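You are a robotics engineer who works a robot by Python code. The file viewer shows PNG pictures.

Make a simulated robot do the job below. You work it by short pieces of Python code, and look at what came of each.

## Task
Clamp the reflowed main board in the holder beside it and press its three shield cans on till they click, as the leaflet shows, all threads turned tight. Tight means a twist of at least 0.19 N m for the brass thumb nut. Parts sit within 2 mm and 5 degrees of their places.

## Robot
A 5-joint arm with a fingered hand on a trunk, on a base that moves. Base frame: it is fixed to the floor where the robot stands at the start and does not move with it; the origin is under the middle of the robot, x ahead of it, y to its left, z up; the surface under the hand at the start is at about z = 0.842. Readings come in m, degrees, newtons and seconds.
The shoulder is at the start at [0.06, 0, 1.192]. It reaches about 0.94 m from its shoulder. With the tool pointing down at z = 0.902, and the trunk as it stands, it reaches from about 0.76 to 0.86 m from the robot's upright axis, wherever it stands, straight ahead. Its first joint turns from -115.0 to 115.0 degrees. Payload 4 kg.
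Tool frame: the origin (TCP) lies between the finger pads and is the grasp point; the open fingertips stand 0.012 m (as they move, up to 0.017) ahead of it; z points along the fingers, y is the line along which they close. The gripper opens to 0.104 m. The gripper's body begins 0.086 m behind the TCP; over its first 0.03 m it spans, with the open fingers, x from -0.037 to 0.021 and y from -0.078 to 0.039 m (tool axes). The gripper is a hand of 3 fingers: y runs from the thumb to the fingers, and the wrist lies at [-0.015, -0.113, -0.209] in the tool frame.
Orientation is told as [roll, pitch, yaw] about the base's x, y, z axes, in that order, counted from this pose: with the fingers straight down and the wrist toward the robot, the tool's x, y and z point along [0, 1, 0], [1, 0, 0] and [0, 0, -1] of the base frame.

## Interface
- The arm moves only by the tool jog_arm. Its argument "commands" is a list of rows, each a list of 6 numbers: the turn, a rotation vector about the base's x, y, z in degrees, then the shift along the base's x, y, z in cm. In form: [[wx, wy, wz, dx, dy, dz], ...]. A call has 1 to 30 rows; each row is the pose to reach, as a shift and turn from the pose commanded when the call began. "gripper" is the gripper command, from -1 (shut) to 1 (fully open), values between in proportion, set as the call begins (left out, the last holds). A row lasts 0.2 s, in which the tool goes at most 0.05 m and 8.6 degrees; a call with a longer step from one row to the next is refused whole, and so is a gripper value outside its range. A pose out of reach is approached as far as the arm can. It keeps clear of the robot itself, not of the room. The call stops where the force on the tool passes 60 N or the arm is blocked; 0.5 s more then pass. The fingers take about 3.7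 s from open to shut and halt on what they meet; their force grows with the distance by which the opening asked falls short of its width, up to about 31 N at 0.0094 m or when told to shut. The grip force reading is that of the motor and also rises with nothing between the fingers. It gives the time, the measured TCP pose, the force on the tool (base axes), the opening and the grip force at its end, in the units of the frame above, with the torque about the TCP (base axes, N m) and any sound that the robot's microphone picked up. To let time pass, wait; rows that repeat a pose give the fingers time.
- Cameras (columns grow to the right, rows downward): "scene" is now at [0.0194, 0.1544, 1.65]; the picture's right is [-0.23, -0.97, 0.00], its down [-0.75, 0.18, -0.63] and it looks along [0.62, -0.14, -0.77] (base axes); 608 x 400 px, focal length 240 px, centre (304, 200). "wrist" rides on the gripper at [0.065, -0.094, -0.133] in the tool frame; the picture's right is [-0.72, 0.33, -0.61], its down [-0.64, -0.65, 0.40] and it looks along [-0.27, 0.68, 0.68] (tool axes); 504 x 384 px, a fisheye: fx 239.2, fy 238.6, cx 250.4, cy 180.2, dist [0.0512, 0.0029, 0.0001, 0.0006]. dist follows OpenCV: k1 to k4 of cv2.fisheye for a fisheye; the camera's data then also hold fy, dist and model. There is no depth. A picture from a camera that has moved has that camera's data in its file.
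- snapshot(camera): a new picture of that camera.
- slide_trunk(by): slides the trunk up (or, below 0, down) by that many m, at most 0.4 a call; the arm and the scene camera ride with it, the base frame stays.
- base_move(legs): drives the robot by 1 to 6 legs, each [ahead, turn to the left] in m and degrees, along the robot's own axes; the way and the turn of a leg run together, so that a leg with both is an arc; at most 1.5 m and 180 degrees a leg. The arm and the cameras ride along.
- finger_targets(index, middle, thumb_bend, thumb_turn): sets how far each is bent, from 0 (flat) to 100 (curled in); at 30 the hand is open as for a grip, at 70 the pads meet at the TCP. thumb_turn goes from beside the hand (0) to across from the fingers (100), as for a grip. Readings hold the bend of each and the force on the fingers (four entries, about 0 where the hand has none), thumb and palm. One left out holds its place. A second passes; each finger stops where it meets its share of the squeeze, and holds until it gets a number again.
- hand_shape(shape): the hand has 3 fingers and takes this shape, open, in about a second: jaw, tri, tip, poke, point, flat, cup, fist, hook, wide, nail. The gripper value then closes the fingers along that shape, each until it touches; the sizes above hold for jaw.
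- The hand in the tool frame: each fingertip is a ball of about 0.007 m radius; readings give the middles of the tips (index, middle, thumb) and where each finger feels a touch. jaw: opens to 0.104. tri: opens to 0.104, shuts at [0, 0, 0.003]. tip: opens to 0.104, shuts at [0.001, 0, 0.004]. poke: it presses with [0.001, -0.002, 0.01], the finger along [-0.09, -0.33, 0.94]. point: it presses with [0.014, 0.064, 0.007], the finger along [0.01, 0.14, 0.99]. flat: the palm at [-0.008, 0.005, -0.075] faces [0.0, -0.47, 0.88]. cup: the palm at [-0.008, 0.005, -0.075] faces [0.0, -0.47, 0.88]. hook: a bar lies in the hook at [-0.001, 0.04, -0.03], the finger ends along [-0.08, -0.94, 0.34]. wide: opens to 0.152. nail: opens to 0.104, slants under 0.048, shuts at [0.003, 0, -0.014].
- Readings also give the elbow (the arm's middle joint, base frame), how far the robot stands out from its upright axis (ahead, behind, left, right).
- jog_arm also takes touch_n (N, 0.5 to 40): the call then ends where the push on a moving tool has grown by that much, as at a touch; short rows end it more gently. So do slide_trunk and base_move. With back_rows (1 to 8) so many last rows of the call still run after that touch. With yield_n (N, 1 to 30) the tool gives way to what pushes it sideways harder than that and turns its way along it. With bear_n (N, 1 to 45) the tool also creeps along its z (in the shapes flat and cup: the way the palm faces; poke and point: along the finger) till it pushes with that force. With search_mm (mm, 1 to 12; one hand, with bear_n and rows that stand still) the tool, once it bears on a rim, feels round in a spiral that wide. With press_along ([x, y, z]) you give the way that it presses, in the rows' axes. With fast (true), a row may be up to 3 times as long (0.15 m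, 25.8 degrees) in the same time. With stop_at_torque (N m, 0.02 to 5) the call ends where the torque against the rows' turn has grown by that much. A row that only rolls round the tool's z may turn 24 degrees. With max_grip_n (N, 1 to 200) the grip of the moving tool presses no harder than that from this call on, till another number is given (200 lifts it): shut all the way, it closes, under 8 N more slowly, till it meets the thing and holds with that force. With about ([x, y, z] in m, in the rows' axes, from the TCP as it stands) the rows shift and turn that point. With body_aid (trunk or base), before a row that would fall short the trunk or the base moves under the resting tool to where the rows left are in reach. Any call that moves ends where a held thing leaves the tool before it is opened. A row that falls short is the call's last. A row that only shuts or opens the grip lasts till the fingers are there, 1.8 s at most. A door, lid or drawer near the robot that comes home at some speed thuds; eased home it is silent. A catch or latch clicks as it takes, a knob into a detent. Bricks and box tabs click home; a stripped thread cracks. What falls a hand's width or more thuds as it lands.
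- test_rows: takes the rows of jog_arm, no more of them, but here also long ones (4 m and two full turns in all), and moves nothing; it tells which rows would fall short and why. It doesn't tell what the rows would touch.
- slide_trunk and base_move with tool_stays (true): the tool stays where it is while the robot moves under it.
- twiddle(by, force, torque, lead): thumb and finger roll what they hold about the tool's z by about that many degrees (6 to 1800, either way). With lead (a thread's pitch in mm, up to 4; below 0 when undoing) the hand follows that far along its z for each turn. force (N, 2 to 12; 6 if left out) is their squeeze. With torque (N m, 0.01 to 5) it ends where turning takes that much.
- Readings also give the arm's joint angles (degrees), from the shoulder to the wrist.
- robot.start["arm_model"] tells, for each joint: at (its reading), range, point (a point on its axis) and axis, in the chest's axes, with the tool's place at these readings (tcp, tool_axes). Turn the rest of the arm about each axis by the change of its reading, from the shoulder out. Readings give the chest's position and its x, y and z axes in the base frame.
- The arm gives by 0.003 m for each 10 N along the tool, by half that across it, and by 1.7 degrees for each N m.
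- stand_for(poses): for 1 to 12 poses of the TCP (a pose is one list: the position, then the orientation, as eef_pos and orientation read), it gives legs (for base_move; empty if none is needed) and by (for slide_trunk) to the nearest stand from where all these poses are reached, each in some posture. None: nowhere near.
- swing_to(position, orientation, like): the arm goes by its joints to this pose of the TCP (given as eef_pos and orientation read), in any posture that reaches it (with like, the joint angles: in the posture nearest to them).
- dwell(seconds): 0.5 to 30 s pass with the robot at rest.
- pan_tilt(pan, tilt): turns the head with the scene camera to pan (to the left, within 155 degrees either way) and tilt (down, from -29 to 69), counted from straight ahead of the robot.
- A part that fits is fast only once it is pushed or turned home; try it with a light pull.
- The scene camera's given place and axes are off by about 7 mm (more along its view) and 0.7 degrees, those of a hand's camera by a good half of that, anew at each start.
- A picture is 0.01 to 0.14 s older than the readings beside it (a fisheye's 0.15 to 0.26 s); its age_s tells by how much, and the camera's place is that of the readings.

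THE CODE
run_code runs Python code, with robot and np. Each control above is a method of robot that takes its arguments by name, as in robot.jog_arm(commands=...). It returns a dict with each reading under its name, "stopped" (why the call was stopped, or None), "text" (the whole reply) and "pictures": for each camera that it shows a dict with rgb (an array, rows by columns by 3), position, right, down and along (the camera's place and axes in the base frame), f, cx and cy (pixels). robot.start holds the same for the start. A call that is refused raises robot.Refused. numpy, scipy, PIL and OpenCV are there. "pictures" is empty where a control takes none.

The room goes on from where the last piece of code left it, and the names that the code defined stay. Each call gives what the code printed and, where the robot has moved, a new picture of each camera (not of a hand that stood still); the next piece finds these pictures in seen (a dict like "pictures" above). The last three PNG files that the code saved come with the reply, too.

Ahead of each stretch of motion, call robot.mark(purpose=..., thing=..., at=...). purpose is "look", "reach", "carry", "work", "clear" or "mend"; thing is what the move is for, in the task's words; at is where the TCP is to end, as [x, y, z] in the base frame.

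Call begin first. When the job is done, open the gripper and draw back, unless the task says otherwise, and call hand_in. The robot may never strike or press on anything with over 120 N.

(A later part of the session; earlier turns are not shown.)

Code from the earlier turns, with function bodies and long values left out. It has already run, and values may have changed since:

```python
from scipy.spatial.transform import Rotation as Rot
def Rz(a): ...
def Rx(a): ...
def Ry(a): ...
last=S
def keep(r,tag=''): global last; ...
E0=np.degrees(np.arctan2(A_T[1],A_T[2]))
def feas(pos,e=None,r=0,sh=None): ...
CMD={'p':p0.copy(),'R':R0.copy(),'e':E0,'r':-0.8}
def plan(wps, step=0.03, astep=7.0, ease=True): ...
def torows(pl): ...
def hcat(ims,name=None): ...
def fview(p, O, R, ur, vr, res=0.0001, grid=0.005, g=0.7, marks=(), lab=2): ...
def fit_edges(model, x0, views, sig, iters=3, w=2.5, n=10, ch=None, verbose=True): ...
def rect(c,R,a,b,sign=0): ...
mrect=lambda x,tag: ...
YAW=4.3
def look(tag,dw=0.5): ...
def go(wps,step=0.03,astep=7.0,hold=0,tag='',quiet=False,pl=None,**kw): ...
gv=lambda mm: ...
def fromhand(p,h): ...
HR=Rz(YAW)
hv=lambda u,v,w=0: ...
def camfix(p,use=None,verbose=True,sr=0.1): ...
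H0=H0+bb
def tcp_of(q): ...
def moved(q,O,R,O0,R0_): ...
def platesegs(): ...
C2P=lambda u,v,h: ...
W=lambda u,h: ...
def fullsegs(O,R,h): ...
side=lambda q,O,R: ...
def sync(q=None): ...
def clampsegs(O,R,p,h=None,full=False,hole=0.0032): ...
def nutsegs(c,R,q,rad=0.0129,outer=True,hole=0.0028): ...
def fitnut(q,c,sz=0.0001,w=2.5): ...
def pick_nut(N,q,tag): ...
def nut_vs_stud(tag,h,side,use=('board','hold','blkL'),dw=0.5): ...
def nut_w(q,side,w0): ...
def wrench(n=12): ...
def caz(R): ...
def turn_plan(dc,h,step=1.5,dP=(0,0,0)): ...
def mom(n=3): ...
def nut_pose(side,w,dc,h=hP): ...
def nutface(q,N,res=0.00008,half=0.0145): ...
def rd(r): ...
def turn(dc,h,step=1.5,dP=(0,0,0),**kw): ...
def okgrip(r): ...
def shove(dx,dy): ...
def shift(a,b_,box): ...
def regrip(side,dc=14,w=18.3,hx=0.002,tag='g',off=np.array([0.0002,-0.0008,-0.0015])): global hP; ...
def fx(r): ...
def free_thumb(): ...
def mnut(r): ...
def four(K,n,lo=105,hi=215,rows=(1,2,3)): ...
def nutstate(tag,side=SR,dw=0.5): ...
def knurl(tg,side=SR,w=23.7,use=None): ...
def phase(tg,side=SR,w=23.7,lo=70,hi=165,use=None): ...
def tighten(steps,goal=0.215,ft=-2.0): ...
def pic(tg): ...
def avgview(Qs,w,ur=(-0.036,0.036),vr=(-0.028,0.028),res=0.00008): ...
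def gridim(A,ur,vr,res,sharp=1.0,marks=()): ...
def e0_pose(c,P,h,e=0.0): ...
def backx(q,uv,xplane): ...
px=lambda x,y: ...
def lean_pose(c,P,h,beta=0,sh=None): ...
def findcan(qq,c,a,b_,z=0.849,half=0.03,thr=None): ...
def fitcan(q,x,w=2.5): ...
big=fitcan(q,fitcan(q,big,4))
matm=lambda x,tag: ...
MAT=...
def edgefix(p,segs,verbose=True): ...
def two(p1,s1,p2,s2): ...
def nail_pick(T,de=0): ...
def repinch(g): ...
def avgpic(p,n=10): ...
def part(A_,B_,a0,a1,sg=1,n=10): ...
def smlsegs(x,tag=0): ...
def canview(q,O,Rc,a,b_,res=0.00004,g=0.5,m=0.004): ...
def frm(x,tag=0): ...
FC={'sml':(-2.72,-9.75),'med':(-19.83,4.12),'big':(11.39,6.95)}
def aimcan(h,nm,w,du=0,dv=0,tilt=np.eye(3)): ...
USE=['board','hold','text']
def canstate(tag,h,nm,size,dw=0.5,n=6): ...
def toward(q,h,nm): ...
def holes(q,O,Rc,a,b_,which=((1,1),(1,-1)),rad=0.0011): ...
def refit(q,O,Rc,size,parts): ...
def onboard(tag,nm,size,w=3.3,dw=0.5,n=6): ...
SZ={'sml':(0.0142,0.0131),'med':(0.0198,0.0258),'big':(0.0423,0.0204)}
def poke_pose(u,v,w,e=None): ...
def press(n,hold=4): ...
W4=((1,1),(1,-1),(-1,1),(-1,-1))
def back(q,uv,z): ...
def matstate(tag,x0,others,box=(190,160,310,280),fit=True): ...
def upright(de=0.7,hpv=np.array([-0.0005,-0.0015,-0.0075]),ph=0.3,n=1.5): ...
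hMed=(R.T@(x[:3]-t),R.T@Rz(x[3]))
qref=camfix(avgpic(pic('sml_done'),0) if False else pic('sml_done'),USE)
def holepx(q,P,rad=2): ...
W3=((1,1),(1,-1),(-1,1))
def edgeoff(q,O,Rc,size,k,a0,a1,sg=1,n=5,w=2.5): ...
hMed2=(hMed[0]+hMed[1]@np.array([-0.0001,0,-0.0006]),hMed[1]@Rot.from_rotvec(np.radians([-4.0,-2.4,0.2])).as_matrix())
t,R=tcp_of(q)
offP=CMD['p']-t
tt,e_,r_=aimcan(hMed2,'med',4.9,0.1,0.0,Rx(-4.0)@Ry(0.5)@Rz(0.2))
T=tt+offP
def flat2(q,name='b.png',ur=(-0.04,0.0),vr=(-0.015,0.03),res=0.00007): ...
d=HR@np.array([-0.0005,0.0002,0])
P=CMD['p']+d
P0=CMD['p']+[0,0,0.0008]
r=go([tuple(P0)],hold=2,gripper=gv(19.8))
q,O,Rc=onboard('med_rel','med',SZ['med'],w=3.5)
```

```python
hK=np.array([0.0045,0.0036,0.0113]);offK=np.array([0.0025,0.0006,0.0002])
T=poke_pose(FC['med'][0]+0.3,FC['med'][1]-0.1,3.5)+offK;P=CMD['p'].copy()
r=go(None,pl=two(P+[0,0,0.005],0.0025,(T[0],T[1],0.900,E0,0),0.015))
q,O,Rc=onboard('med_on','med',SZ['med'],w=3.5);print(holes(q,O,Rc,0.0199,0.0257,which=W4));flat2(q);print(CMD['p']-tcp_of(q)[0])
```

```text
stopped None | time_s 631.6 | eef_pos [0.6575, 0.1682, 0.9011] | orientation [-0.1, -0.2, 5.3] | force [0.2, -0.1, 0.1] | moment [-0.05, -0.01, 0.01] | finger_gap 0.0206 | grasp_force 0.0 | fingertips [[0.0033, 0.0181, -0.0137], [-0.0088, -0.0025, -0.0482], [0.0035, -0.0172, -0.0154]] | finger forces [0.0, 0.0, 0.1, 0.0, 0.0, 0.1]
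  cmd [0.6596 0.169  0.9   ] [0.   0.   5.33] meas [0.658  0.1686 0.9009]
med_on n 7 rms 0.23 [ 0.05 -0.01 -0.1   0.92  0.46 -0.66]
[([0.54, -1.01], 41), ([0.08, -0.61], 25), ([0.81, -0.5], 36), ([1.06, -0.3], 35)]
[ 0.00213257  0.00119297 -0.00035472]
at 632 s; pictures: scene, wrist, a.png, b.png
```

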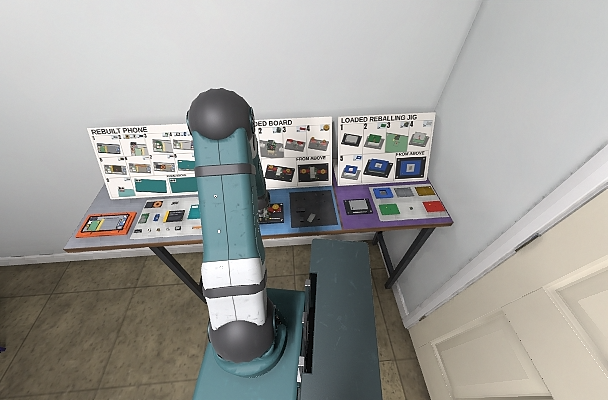

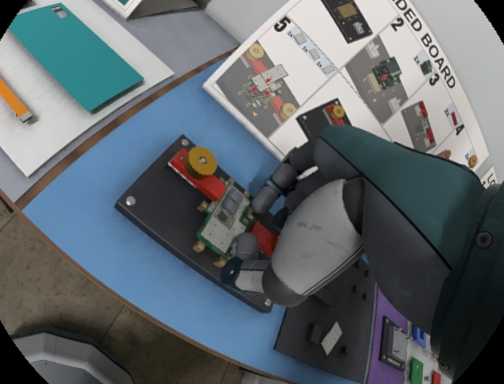

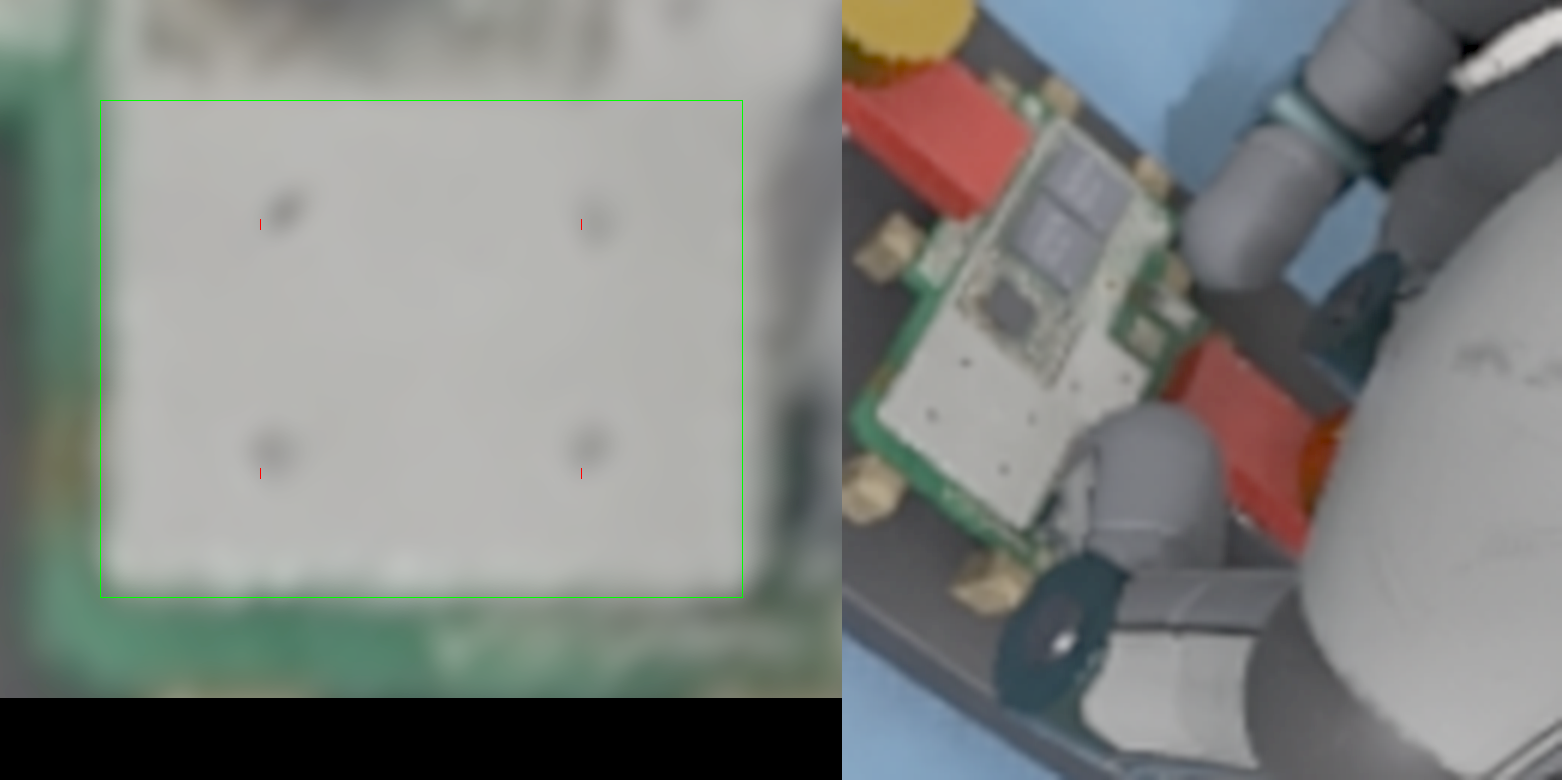

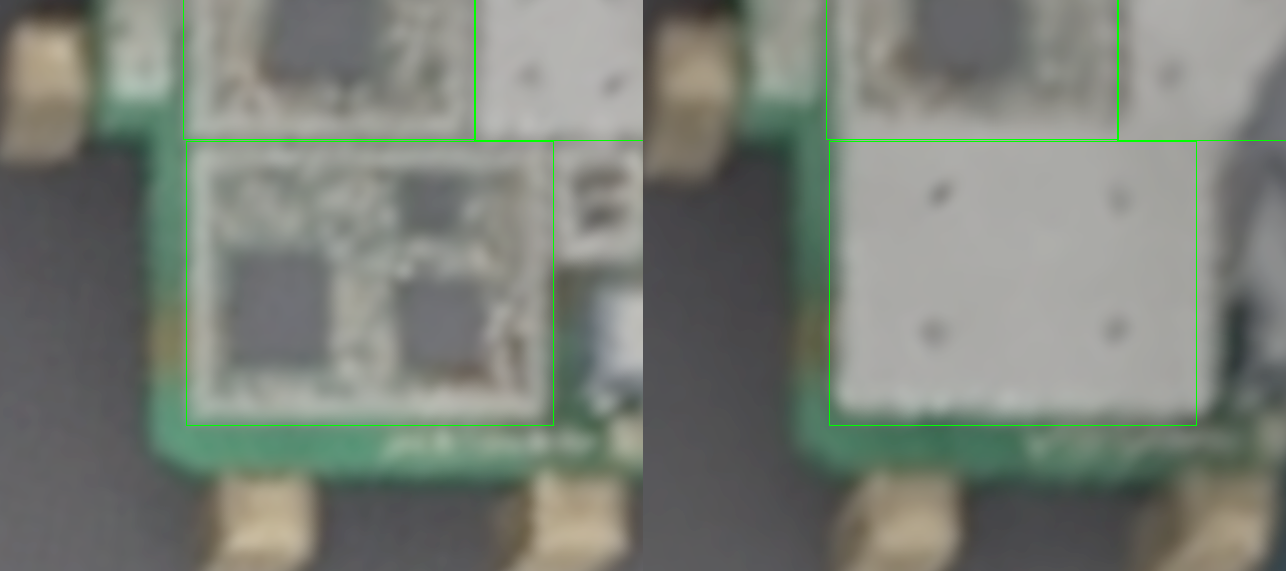

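```python
offK=np.array([0.0024,0.0007,-0.0003])
T=poke_pose(FC['med'][0]+0.3,FC['med'][1]-0.2,3.5)+offK
robot.mark(purpose='work',thing='medium shield can',at=[float(v) for v in T])
r=keep(robot.hand_shape(shape='poke'),'shape')
r=go(None,pl=two(T+[0,0,0.003],0.007,T-[0,0,0.003],0.0006),touch_n=2.5)
def where(tag,dw=0):
    p=avgpic(look(tag,dw),6);q=camfix(p,USE);t,R=tcp_of(q)
    print('finger at',(HR.T@(t+R@hK-H0)*1000).round(2),'off',(CMD['p']-t).round(4));return q
q=where('mpress0')
```

```text
stopped stopped in row 12: the force on the tool changed by as much as was asked; the commanded pose now lies on the row's line, as far along as the tool got | time_s 636.9 | eef_pos [0.6563, 0.1696, 0.8784] | orientation [-0.1, -0.1, 5.3] | force [-0.4, -0.4, 1.7] | moment [-0.03, 0.0, -0.02] | finger_gap 0.0 | grasp_force 0.0 | fingertips [[0.0027, 0.0016, 0.0026], [-0.0097, -0.0044, -0.0463], [0.0061, -0.0028, -0.0409]] | finger forces [1.7, 0.1, 0.0, 0.1, 0.1, 0.0]
  extra: {'touch': [[0.004, 0.0037, 0.0101], None, None], 'heard': 'snap'}
  cmd [0.6595 0.169  0.8779] [0.   0.   5.33] meas [0.6573 0.1691 0.8779]
mpress0 n 7 rms 0.29 [ 0.05 -0.03 -0.04  1.06 -0.39 -1.65]
finger at [-19.41   3.29   2.42] off [0.0023 0.0013 0.0005]
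at 637 s; pictures: scene, wrist
```

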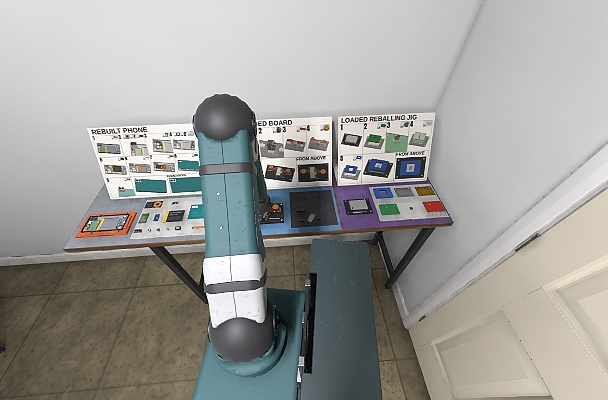

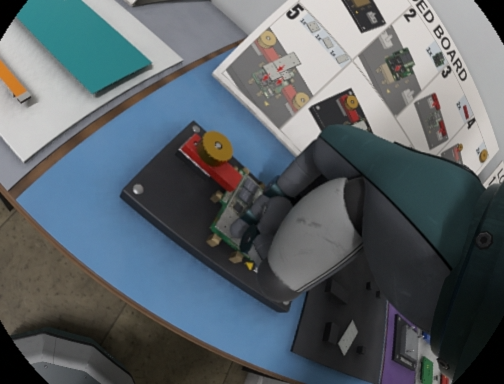

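```python
r=press(8,hold=3);q=where('mpress1')
P=CMD['p'].copy();P[2]=0.908
robot.mark(purpose='clear',thing='medium shield can',at=[float(v) for v in P])
r=go([tuple(P)],step=0.012)
q,O,Rc=onboard('med_done','med',SZ['med'],w=2.45);print(holes(q,O,Rc,0.0199,0.0257,which=W4));print(holes(q,hv(*FC['sml'],2.45),Rc,*SZ['sml'],which=W4));flat2(q,ur=(-0.04,0.04),vr=(-0.025,0.025),res=0.0001)
CMD['p'][2]=tcp_of(q)[0][2]+0.0003;print(CMD['p'])
```

```text
time_s: 637.8
eef_pos: [0.658, 0.1688, 0.8775]
orientation: [0.1, -0.4, 5.3]
force: [-0.1, -0.8, 7.1]
mean force: [-0.51, -0.55, 5.13]
moment: [0.04, -0.04, -0.01]
finger_gap: 0.0
grasp_force: 0.0
bend: [71.0, 93.0, 100.0, 100.0]
finger forces: [7.1, 0.1, 0.0, 0.0, 0.0, 0.1]
fingertips: [[0.002, 0.0007, 0.0033], [-0.0097, -0.0044, -0.0463], [0.0061, -0.0028, -0.0409]]
touch: [[0.005, 0.0033, 0.0114], -, -]
mpress1 n 7 rms 0.27 [ 0.06 -0.05 -0.01 -0.13 -0.37 -2.07]
finger at [-18.94   3.58   2.44] off [ 0.0019  0.001  -0.0001]
stopped None | time_s 638.8 | eef_pos [0.6572, 0.1684, 0.9042] | orientation [0.0, -0.2, 5.4] | force [0.3, -0.2, 0.5] | moment [-0.01, -0.07, 0.04] | finger_gap 0.0 | grasp_force 0.1 | fingertips [[0.0023, 0.0014, 0.0031], [-0.0097, -0.0044, -0.0463], [0.0061, -0.0028, -0.0409]] | finger forces [0.0, 0.0, 0.0, 0.0, 0.0, 0.1]
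  cmd [0.6595 0.169  0.908 ] [0.   0.   5.36] meas [0.6579 0.1681 0.9041]
med_done n 12 rms 0.18 [ 0.02 -0.02 -0.13 -0.41  0.04 -0.82]
[([0.47, -0.87], 28), ([0.49, -0.25], 49), ([0.97, -0.37], 50), ([0.84, -0.37], 41)]
[([-1.84, 0.32], 46), ([-1.55, 0.25], -10), ([-1.52, -0.55], -32), ([-0.23, -1.44], 27)]
[0.6595447  0.1689764  0.90466861]
at 639 s; pictures: scene, wrist, a.png, b.png
```

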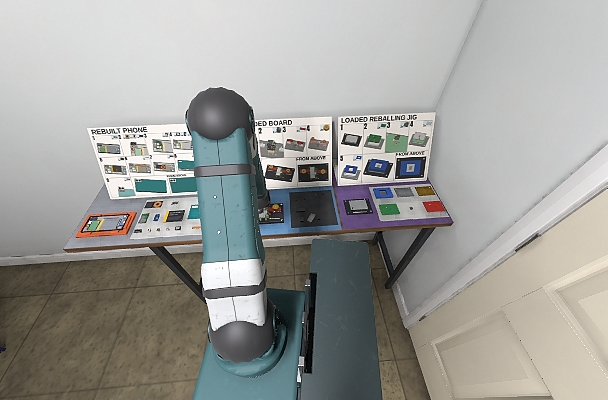

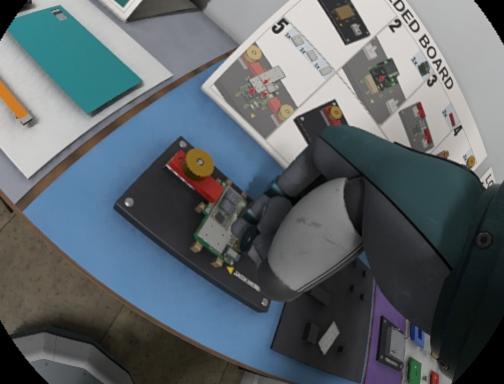

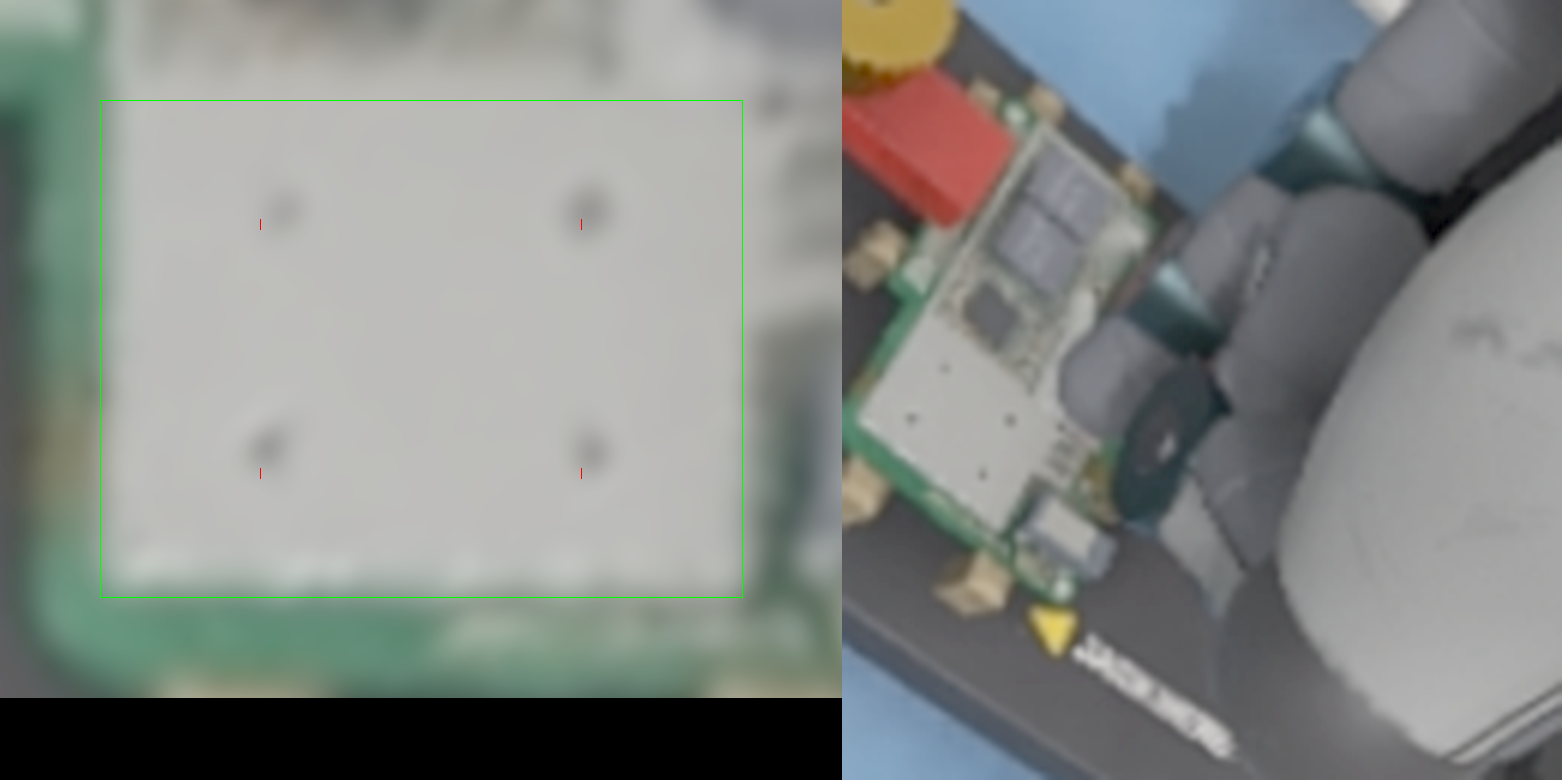

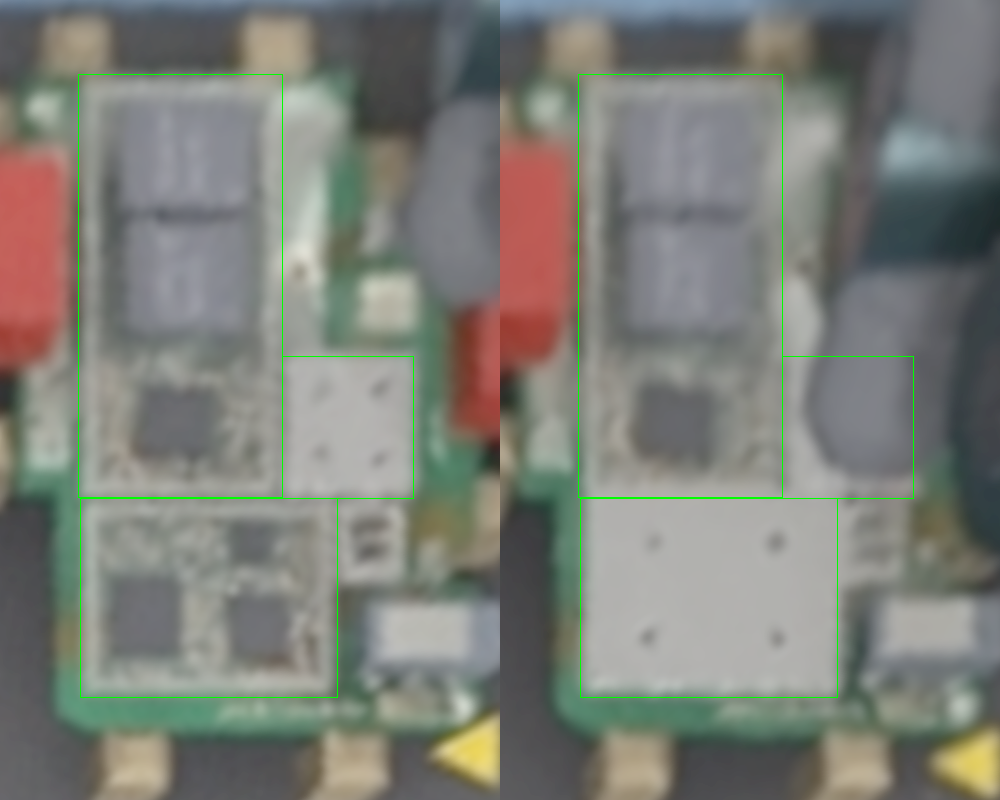

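```python
qref2=q
hB=np.array([0.0023,-0.0015,-0.0086]);offM=np.array([0.0027,0.0006,0.0002])
o=lean_pose(big[3],big[:3],hB,-0.3);T=o[0]+offM;print(T,o[2:])
pl=plan([(0.660,0.150,0.912),(0.662,0.08,0.910,37.5,4),(T[0],T[1]+0.004,0.888,o[2],o[3])],step=0.03)
print(robot.test_rows(commands=torows(pl+[(T,feas(T,o[2],o[3]),o[2],o[3])]))['text'][-300:])
robot.mark(purpose='reach',thing='big shield can',at=[float(v) for v in T])
go(None,pl=pl)
r=keep(robot.hand_shape(shape='nail'),'shape')
r=go([(T[0],T[1],0.868)],step=0.002,gripper=gv(44))
q,x=matstate('big_hover',big,[],box=(170,160,310,300))
```

```text
[ 0.66462699 -0.02744428  0.84039436] (np.float64(37.80577767147498), np.float64(10.943258409479647), 6.681695682206851, np.float64(-18.60012409752696))
every row is in reach
fingertips at the last pose, as now bent (base frame): [[0.665, -0.026, 0.838], [0.652, -0.038, 0.885], [0.66, -0.025, 0.882]]
stopped None | time_s 641.4 | eef_pos [0.6616, -0.0226, 0.8883] | orientation [6.7, -0.7, -26.6] | force [-0.3, -0.1, -0.3] | moment [-0.02, -0.01, 0.0] | finger_gap 0.0 | grasp_force 0.0 | fingertips [[0.0023, 0.0014, 0.0031], [-0.0097, -0.0044, -0.0463], [0.0061, -0.0028, -0.0409]] | finger forces [0.0, 0.1, 0.0, 0.0, 0.0, 0.1]
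  cmd [ 0.6646 -0.0234  0.888 ] [  6.68  -0.3  -26.72] meas [ 0.6624 -0.0226  0.8884]
stopped None | time_s 644.9 | eef_pos [0.6628, -0.0281, 0.868] | orientation [6.6, -0.5, -26.9] | force [0.7, 0.2, -0.6] | moment [-0.01, 0.0, -0.03] | finger_gap 0.0436 | grasp_force 0.1 | fingertips [[0.0008, 0.0286, -0.014], [-0.0082, -0.0035, -0.0467], [0.0015, -0.029, -0.0154]] | finger forces [0.0, 0.0, 0.1, 0.0, 0.1, 0.1]
  cmd [ 0.6646 -0.0274  0.868 ] [  6.68  -0.3  -27.14] meas [ 0.663  -0.0277  0.8678]
n 73 rms px 0.14 x [0.0004, -0.0, 0.0003] sd [0.0001, 0.0, 0.0001]
n 37 rms px 0.19 x [0.6604, -0.0257, 0.849, -27.1407, 0.0423, 0.0201] sd [0.0, 0.0001, 0.0, 0.2809, 0.0001, 0.0001]
can in tool [-0.1 -2.3 19.7] tool [  6.5  -0.5 -27. ] off [ 0.0033  0.0011 -0.0006] [0.1, 0.1, 0.0, 0.0, 0.0, 0.0] None
at 645 s; pictures: scene, wrist, a.png
```

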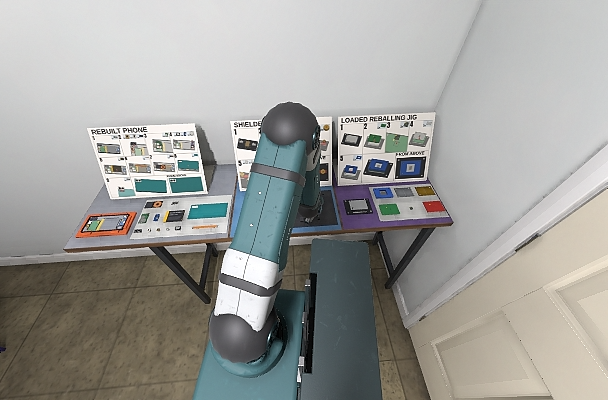

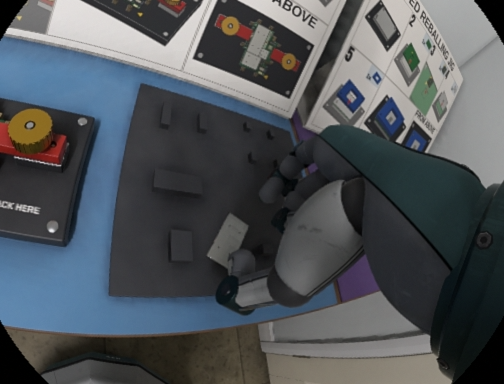

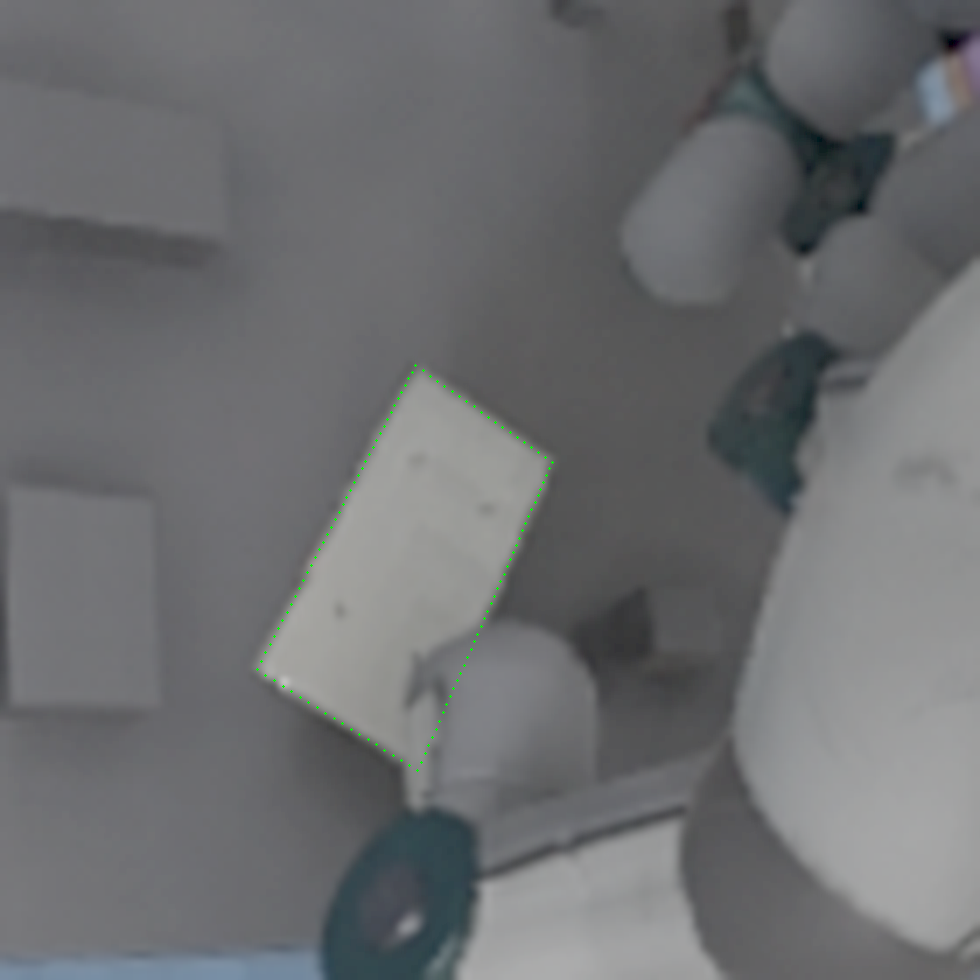

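```python
big=x.copy();hB=np.array([0.0007,-0.0011,-0.0086]);offM=np.array([0.0027,0.0009,-0.0004])
o=lean_pose(big[3]+0.3,big[:3],hB,-0.5);T=o[0]+offM;print(T,o[2:])
r=go(None,pl=two((*(T+[0,0,0.003]),o[2],o[3]),0.007,T-[0,0,0.004],0.0007),touch_n=2.2)
r=go([tuple(CMD['p'])],hold=1,bear_n=3)
q,x=matstate('big_onmat',big,[],box=(170,160,310,300))
```

```text
[ 0.66430496 -0.02504967  0.83997888] (np.float64(37.98113851612264), np.float64(10.653707478293615), 6.532097261500416, np.float64(-18.348701627841024))
stopped stopped in row 11: the force on the tool changed by as much as was asked; the commanded pose now lies on the row's line, as far along as the tool got | time_s 648.2 | eef_pos [0.6621, -0.0257, 0.8397] | orientation [6.6, -0.5, -26.9] | force [-0.6, -0.7, 1.5] | moment [0.0, 0.01, -0.03] | finger_gap 0.0439 | grasp_force 0.0 | fingertips [[0.0008, 0.0286, -0.014], [-0.0082, -0.0035, -0.0467], [0.0016, -0.0302, -0.0151]] | finger forces [0.0, 0.0, 0.1, 0.0, 1.5, 0.0]
  extra: {'touch': [None, None, [-0.0027, -0.0237, -0.0068]]}
  cmd [ 0.6643 -0.025   0.8395] [  6.53  -0.5  -26.64] meas [ 0.6626 -0.0256  0.8395]
stopped None | time_s 648.9 | eef_pos [0.662, -0.0256, 0.8397] | orientation [6.7, -0.6, -26.9] | force [0.2, 0.2, 3.3] | moment [0.03, 0.07, 0.02] | finger_gap 0.0439 | grasp_force 0.0 | fingertips [[0.0008, 0.0286, -0.014], [-0.0082, -0.0035, -0.0467], [0.0016, -0.0302, -0.0151]] | finger forces [0.0, 0.1, 0.1, 0.1, 3.1, 0.0]
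  extra: {'mean force': [-0.13, -0.99, 1.6], 'touch': [None, None, [-0.0015, -0.0245, -0.0069]]}
  cmd [ 0.6643 -0.025   0.8395] [  6.53  -0.5  -26.64] meas [ 0.6625 -0.0255  0.8395]
n 67 rms px 0.20 x [0.0006, 0.001, -0.0003] sd [0.0001, 0.0, 0.0001]
n 33 rms px 0.14 x [0.6602, -0.0255, 0.849, -27.4289, 0.0423, 0.0201] sd [0.0001, 0.0001, 0.0, 0.2165, 0.0001, 0.0001]
can in tool [ 1.2 -0.9 -8.8] tool [  6.7  -0.4 -27. ] off [ 0.0032  0.001  -0.0006] [0.0, 0.0, 0.0, 0.0, 3.0, 0.0] [None, None, [-0.0023, -0.0245, -0.0068]]
at 649 s; pictures: scene, wrist, a.png
```

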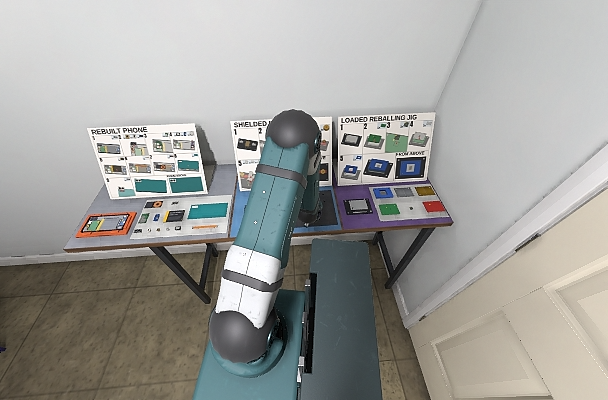

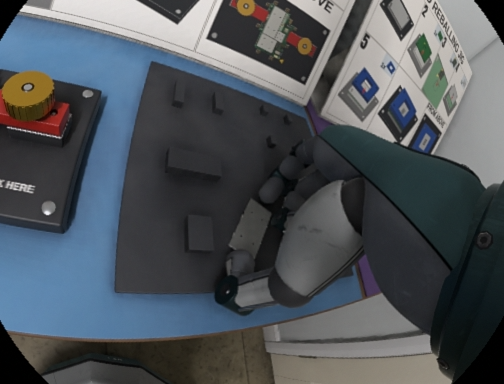

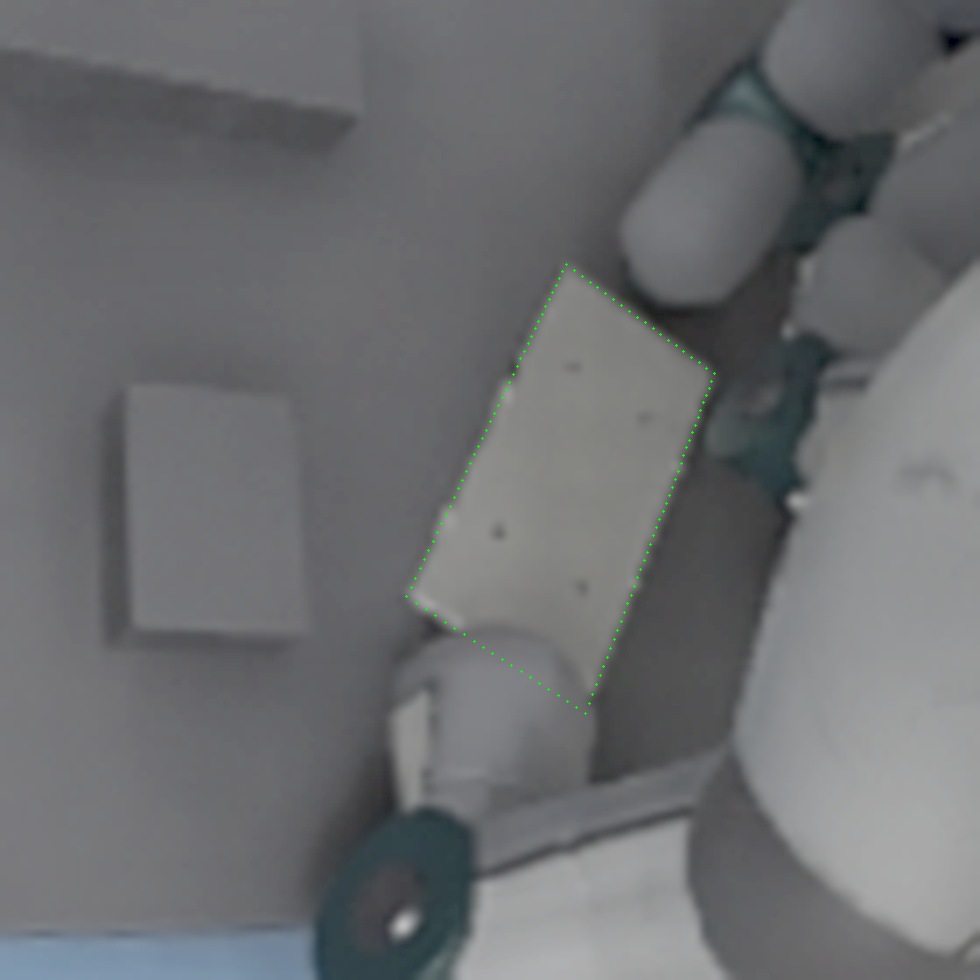

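```python
r=go([(*(CMD['p']-[0,0,0.0003]),CMD['e']-0.7,CMD['r'])],hold=1,bear_n=3)
r=go([tuple(CMD['p'])],hold=3,gripper=-1,max_grip_n=5,bear_n=3)
q,x=matstate('big_pinch',x,[],box=(170,160,310,300))
```

```text
stopped None | time_s 650.1 | eef_pos [0.6642, -0.0255, 0.839] | orientation [6.3, 0.0, -26.5] | force [-0.2, 1.1, 1.9] | moment [0.01, 0.05, -0.01] | finger_gap 0.0443 | grasp_force 0.0 | fingertips [[0.0008, 0.0286, -0.014], [-0.0082, -0.0035, -0.0467], [0.0016, -0.0302, -0.0151]] | finger forces [0.0, 0.0, 0.0, 0.0, 2.7, 0.1]
  extra: {'touch': [None, None, [-0.0021, -0.0251, -0.0071]]}
  cmd [ 0.6643 -0.025   0.8395] [  6.43   0.19 -26.64] meas [ 0.6642 -0.0253  0.8395]
stopped None | time_s 651.6 | eef_pos [0.6637, -0.0258, 0.8386] | orientation [6.3, -0.1, -26.5] | force [0.6, -1.5, 2.4] | moment [0.0, 0.0, 0.02] | finger_gap 0.036 | grasp_force 4.7 | fingertips [[0.0021, 0.0252, -0.0137], [-0.0093, -0.0043, -0.0545], [0.0022, -0.0276, -0.0148]] | finger forces [5.6, 0.0, 0.0, 0.0, 6.7, 0.0]
  extra: {'mean force': [-0.18, 0.2, 3.26], 'touch': [[-0.0021, 0.021, -0.0077], None, [-0.0026, -0.0218, -0.0068]]}
  cmd [ 0.6643 -0.025   0.839 ] [  6.43   0.19 -26.65] meas [ 0.6637 -0.0254  0.839 ]
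n 69 rms px 0.23 x [0.0004, 0.0008, -0.0009] sd [0.0001, 0.0, 0.0001]
n 31 rms px 0.18 x [0.6607, -0.0254, 0.849, -27.3129, 0.0422, 0.0201] sd [0.0001, 0.0001, 0.0001, 0.2375, 0.0002, 0.0001]
can in tool [ 1.4 -1.2 -9.4] tool [  6.4  -0.1 -26.6] off [ 0.0027  0.0012 -0.0005] [5.7, 0.0, 0.0, 0.1, 6.8, 0.0] [[-0.0026, 0.0207, -0.0083], None, [-0.0019, -0.0219, -0.0067]]
at 652 s; pictures: scene, wrist, a.png
```

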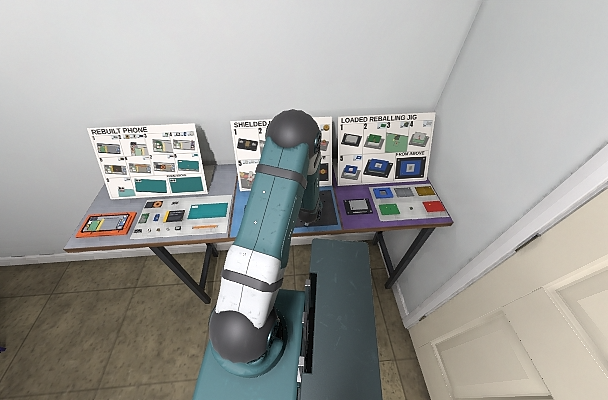

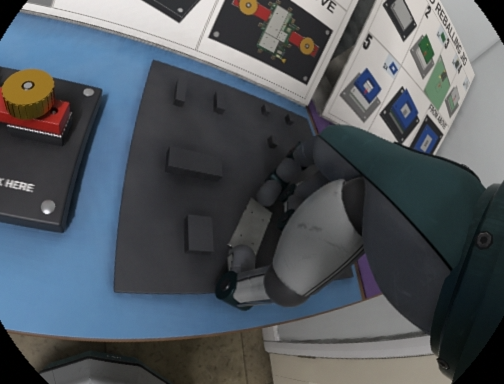

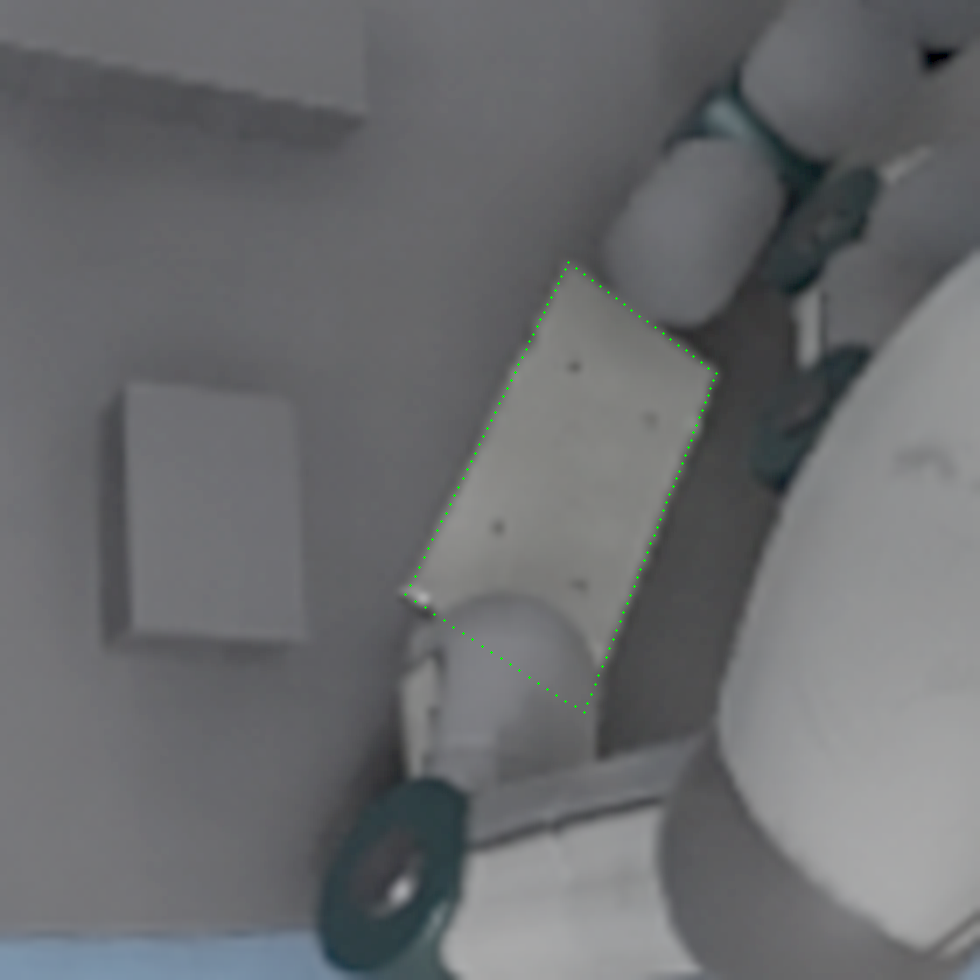

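```python
o=lean_pose(YAW+0.7,hv(*FC['big'],3.5),hB,0);print('phi at place',o[4],o[5])
robot.mark(purpose='carry',thing='big shield can',at=[float(v) for v in o[0]+[0.002,0.001,0.001]])
t,R=tcp_of(q);h0=(R.T@(x[:3]-t),R.T@Rz(x[3]));SZ['big']=(0.0423,0.0201)
HB0=np.array([a[0] for a in holes(q,x[:3],Rz(x[3]),*SZ['big'],which=W4)]);print(HB0)
r=upright(de=0.2,hpv=np.array([-0.002,-0.001,-0.0075]),ph=o[4]-2.5,n=2.5)
P=CMD['p'].copy();r=go([tuple(P+[0,0,0.008]),tuple(P+[0,0.001,0.016])],step=0.008)
p=avgpic(look('big_lift',0.5),6);q=edgefix(p,matm(MAT,0));t,R=tcp_of(q)
def inhand(q,h,size,sig=(.001,.001,.0004,6,2,2)):
    t,R=tcp_of(q)
    mk=lambda z:(h[0]+h[1]@z[:3],h[1]@Rot.from_rotvec(np.radians(z[3:])).as_matrix())
    z=fit_edges(lambda z,tag:rect(*fromhand((t,R),mk(z)),*size,1),np.zeros(6),[q],sig,n=14,w=2.0);return mk(z)
hBig=inhand(q,(h0[0],h0[1]@Rx(5)),SZ['big']);O,Rc=fromhand((t,R),hBig)
print((hBig[0]*1000).round(2),np.degrees(Rot.from_matrix(h0[1].T@hBig[1]).as_rotvec()).round(1),holes(q,O,Rc,*SZ['big'],which=W4))
hcat([canview(q,O,Rc,*SZ['big'],res=0.00007)],'a.png');aimcan(hBig,'big',4)
```

```text
phi at place 0.695384162971667 5.924727530896592
[[ 0.02 -0.3 ]
 [ 0.3  -0.05]
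 [ 0.67 -0.08]
 [ 0.55  0.13]]
stopped None | time_s 653.5 | eef_pos [0.6631, -0.0265, 0.8404] | orientation [-1.8, -0.4, -15.0] | force [0.6, 0.0, 3.2] | moment [0.02, -0.05, 0.0] | finger_gap 0.036 | grasp_force 4.9 | fingertips [[0.0021, 0.0252, -0.0137], [-0.0085, -0.0028, -0.0574], [0.0022, -0.0276, -0.0148]] | finger forces [9.3, 0.0, 0.0, 0.0, 5.7, 0.0]
  extra: {'touch': [[0.0013, 0.0216, -0.0077], None, [-0.0026, -0.0214, -0.0071]]}
  cmd [ 0.6636 -0.0257  0.8395] [-1.800e+00 -1.000e-02 -1.491e+01] meas [ 0.6627 -0.026   0.8395]
stopped None | time_s 654.5 | eef_pos [0.6619, -0.0265, 0.8551] | orientation [-1.6, -0.3, -14.9] | force [0.8, 0.5, 0.5] | moment [0.0, -0.02, -0.01] | finger_gap 0.0358 | grasp_force 4.8 | fingertips [[0.0023, 0.0247, -0.0133], [-0.0085, -0.0028, -0.0574], [0.0022, -0.0276, -0.0148]] | finger forces [4.8, 0.0, 0.0, 0.0, 4.8, 0.0]
  extra: {'touch': [[-0.0021, 0.0219, -0.0068], None, [-0.002, -0.0213, -0.0069]]}
  cmd [ 0.6636 -0.0247  0.8555] [-1.800e+00 -1.000e-02 -1.481e+01] meas [ 0.6624 -0.0249  0.8546]
n 74 rms px 0.14 x [-0.0001, -0.0007, -0.0009] sd [0.0, 0.0, 0.0001]
n 44 rms px 0.14 x [-0.0002, 0.0004, -0.0, -6.9529, 0.8707, -0.5378] sd [0.0003, 0.0002, 0.0003, 0.562, 0.2636, 0.1961]
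[ 1.86 -1.35 -9.35] [-2.   0.9 -0.5] [([0.26, -0.55], 21), ([0.16, 0.24], 20), ([0.84, -0.49], 31), ([0.58, 0.07], 25)]
aim [0.6925 0.1771 0.8583] 38.27 4.92 err [-5.25 -0.52 -3.84]
at 655 s; pictures: scene, wrist, a.png
```

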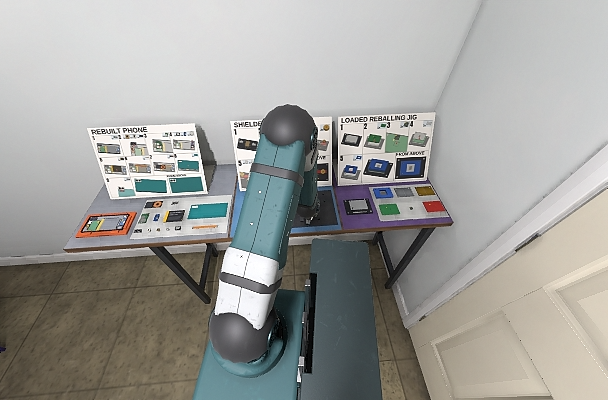

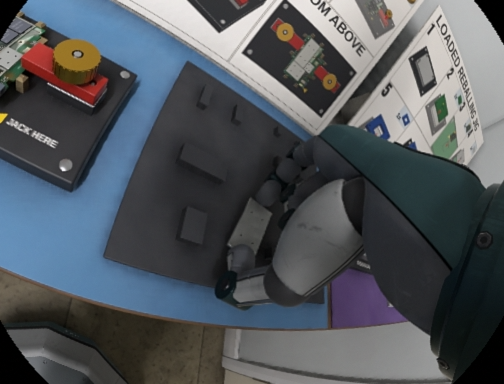

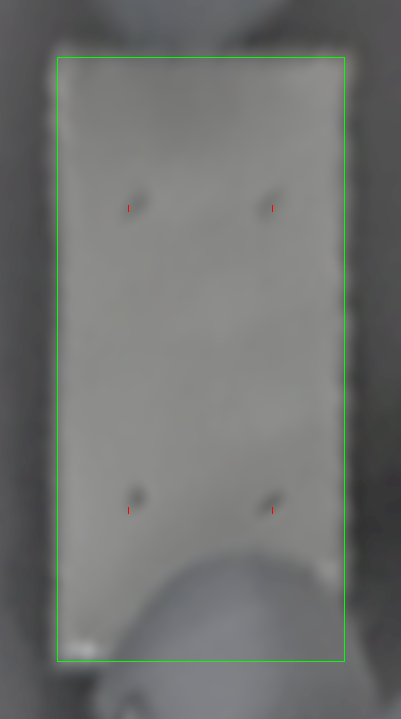

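```python
qa=edgefix(pic('big_pinch'),matm(MAT,0),False);Oa,Ra=fromhand(tcp_of(qa),h0);Ob,Rb=fromhand(tcp_of(q),h0)
HBs=[]
for tg in ('big_hover','big_onmat','big_pinch'):
    qq=edgefix(pic(tg),matm(MAT,0),False);xx=fit_edges(mrect,x,[qq],[.002,.002,.00005,4,.0001,.0001],verbose=False);HBs.append([a[0] for a in holes(qq,xx[:3],Rz(xx[3]),*SZ['big'],which=W4)])
HB0=np.mean(HBs,0);print(HB0.round(2).tolist());print((np.array([a[0] for a in holes(q,Ob,Rb,*SZ['big'],which=W4)])-HB0).round(2).tolist())
for k,a0,a1,ax in ((0,0.05,0.95,0),(1,0.1,0.7,1),(2,0.85,0.95,0),(3,0.1,0.9,1)):
    print(k,[a[ax] for a in edgeoff(qa,Oa,Ra,SZ['big'],k,a0,a1,n=6)],[a[ax] for a in edgeoff(q,Ob,Rb,SZ['big'],k,a0,a1,n=6)])
```

```text
[[0.08, -0.31], [0.15, 0.11], [0.4, -0.11], [0.29, -0.12]]
[[-0.18, 0.18], [-0.17, 0.45], [0.35, 0.12], [0.3, 0.55]]
0 [21.14, 21.04, 20.96, 21.03, 21.42, 21.23] [20.9, 20.65, 20.4, 20.81, 20.87, 21.02]
1 [-10.02, -10.2, -9.92, -10.04, -10.03, -10.06] [-9.75, -9.87, -9.72, -9.98, -9.75, -9.81]
2 [-20.71, -20.82, -20.89, -20.94, -20.97, -20.99] [-21.24, -21.22, -21.18, -21.16, -21.13, -21.12]
3 [9.98, 9.97, 9.97, 10.13, 9.68, 10.13] [10.65, 10.65, 10.63, 10.3, 10.57, 10.79]
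at 655 s; pictures: none, as the robot has not moved
```

```python
hBig=(h0[0]+h0[1]@np.array([-0.00015,0.00035,0]),h0[1]@Rx(-0.7))
TB=Rx(-6.4)
tt,e_,r_=aimcan(hBig,'big',9.0,0.15,0,TB)
offP=np.array([0.0020,0.0011,0.0007]);T=tt+offP;P=CMD['p'].copy()
pl=plan([(P[0]+0.002,P[1]+0.012,0.877),(0.673,0.03,0.895),(0.688,0.125,0.897,e_,r_),(T[0]-0.001,T[1]-0.008,0.892),(T[0],T[1],0.880),(T[0],T[1],T[2]+0.005),tuple(T)],step=0.025)
r=go(None,pl=pl)
q,O,Rc=canstate('big_hov',hBig,'big',SZ['big']);print((np.array([a[0] for a in holes(q,O,Rc,*SZ['big'],which=W4)])-HB0).round(2).tolist())
qref=qref2;flat2(q,ur=(-0.04,0.045),vr=(-0.025,0.035),res=0.0001)
```

```text
Traceback (most recent call last):
  File "code165", line 2, in aimcan
    def aimcan(h,nm,w,du=0,dv=0,tilt=np.eye(3)): return aim(h,hv(FC[nm][0]+du,FC[nm][1]+dv,w),Rz(YAW)@tilt)
                                                        ~~~^^^^^^^^^^^^^^^^^^^^^^^^^^^^^^^^^^^^^^^^^^^^^^^^
  File "code39", line 8, in aim
    t,Rt=tool_for(h,O,R);e,r,err=solve_pose(t,Rt,wt);t=np.array(O)-feas(t,e,r)@h[0];print('aim',t.round(4),round(e,2),round(r,2),'err',err.round(2));return t,e,r
                                 ~~~~~~~~~~^^^^^^^^^
  File "code39", line 4, in solve_pose
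    e,r,_=er_of(R,t)
          ~~~~~^^^^^
  File "code6", line 36, in er_of
    return e,np.degrees(Rot.from_matrix(M).as_rotvec()@a0),th
                        ~~~~~~~~~~~~~~~~~~~~~~~~~~~~~~^~~
ValueError: matmul: Input operand 1 does not have enough dimensions (has 0, gufunc core with signature (n?,k),(k,m?)->(n?,m?) requires 1)
at 655 s; pictures: none, as the robot has not moved
```

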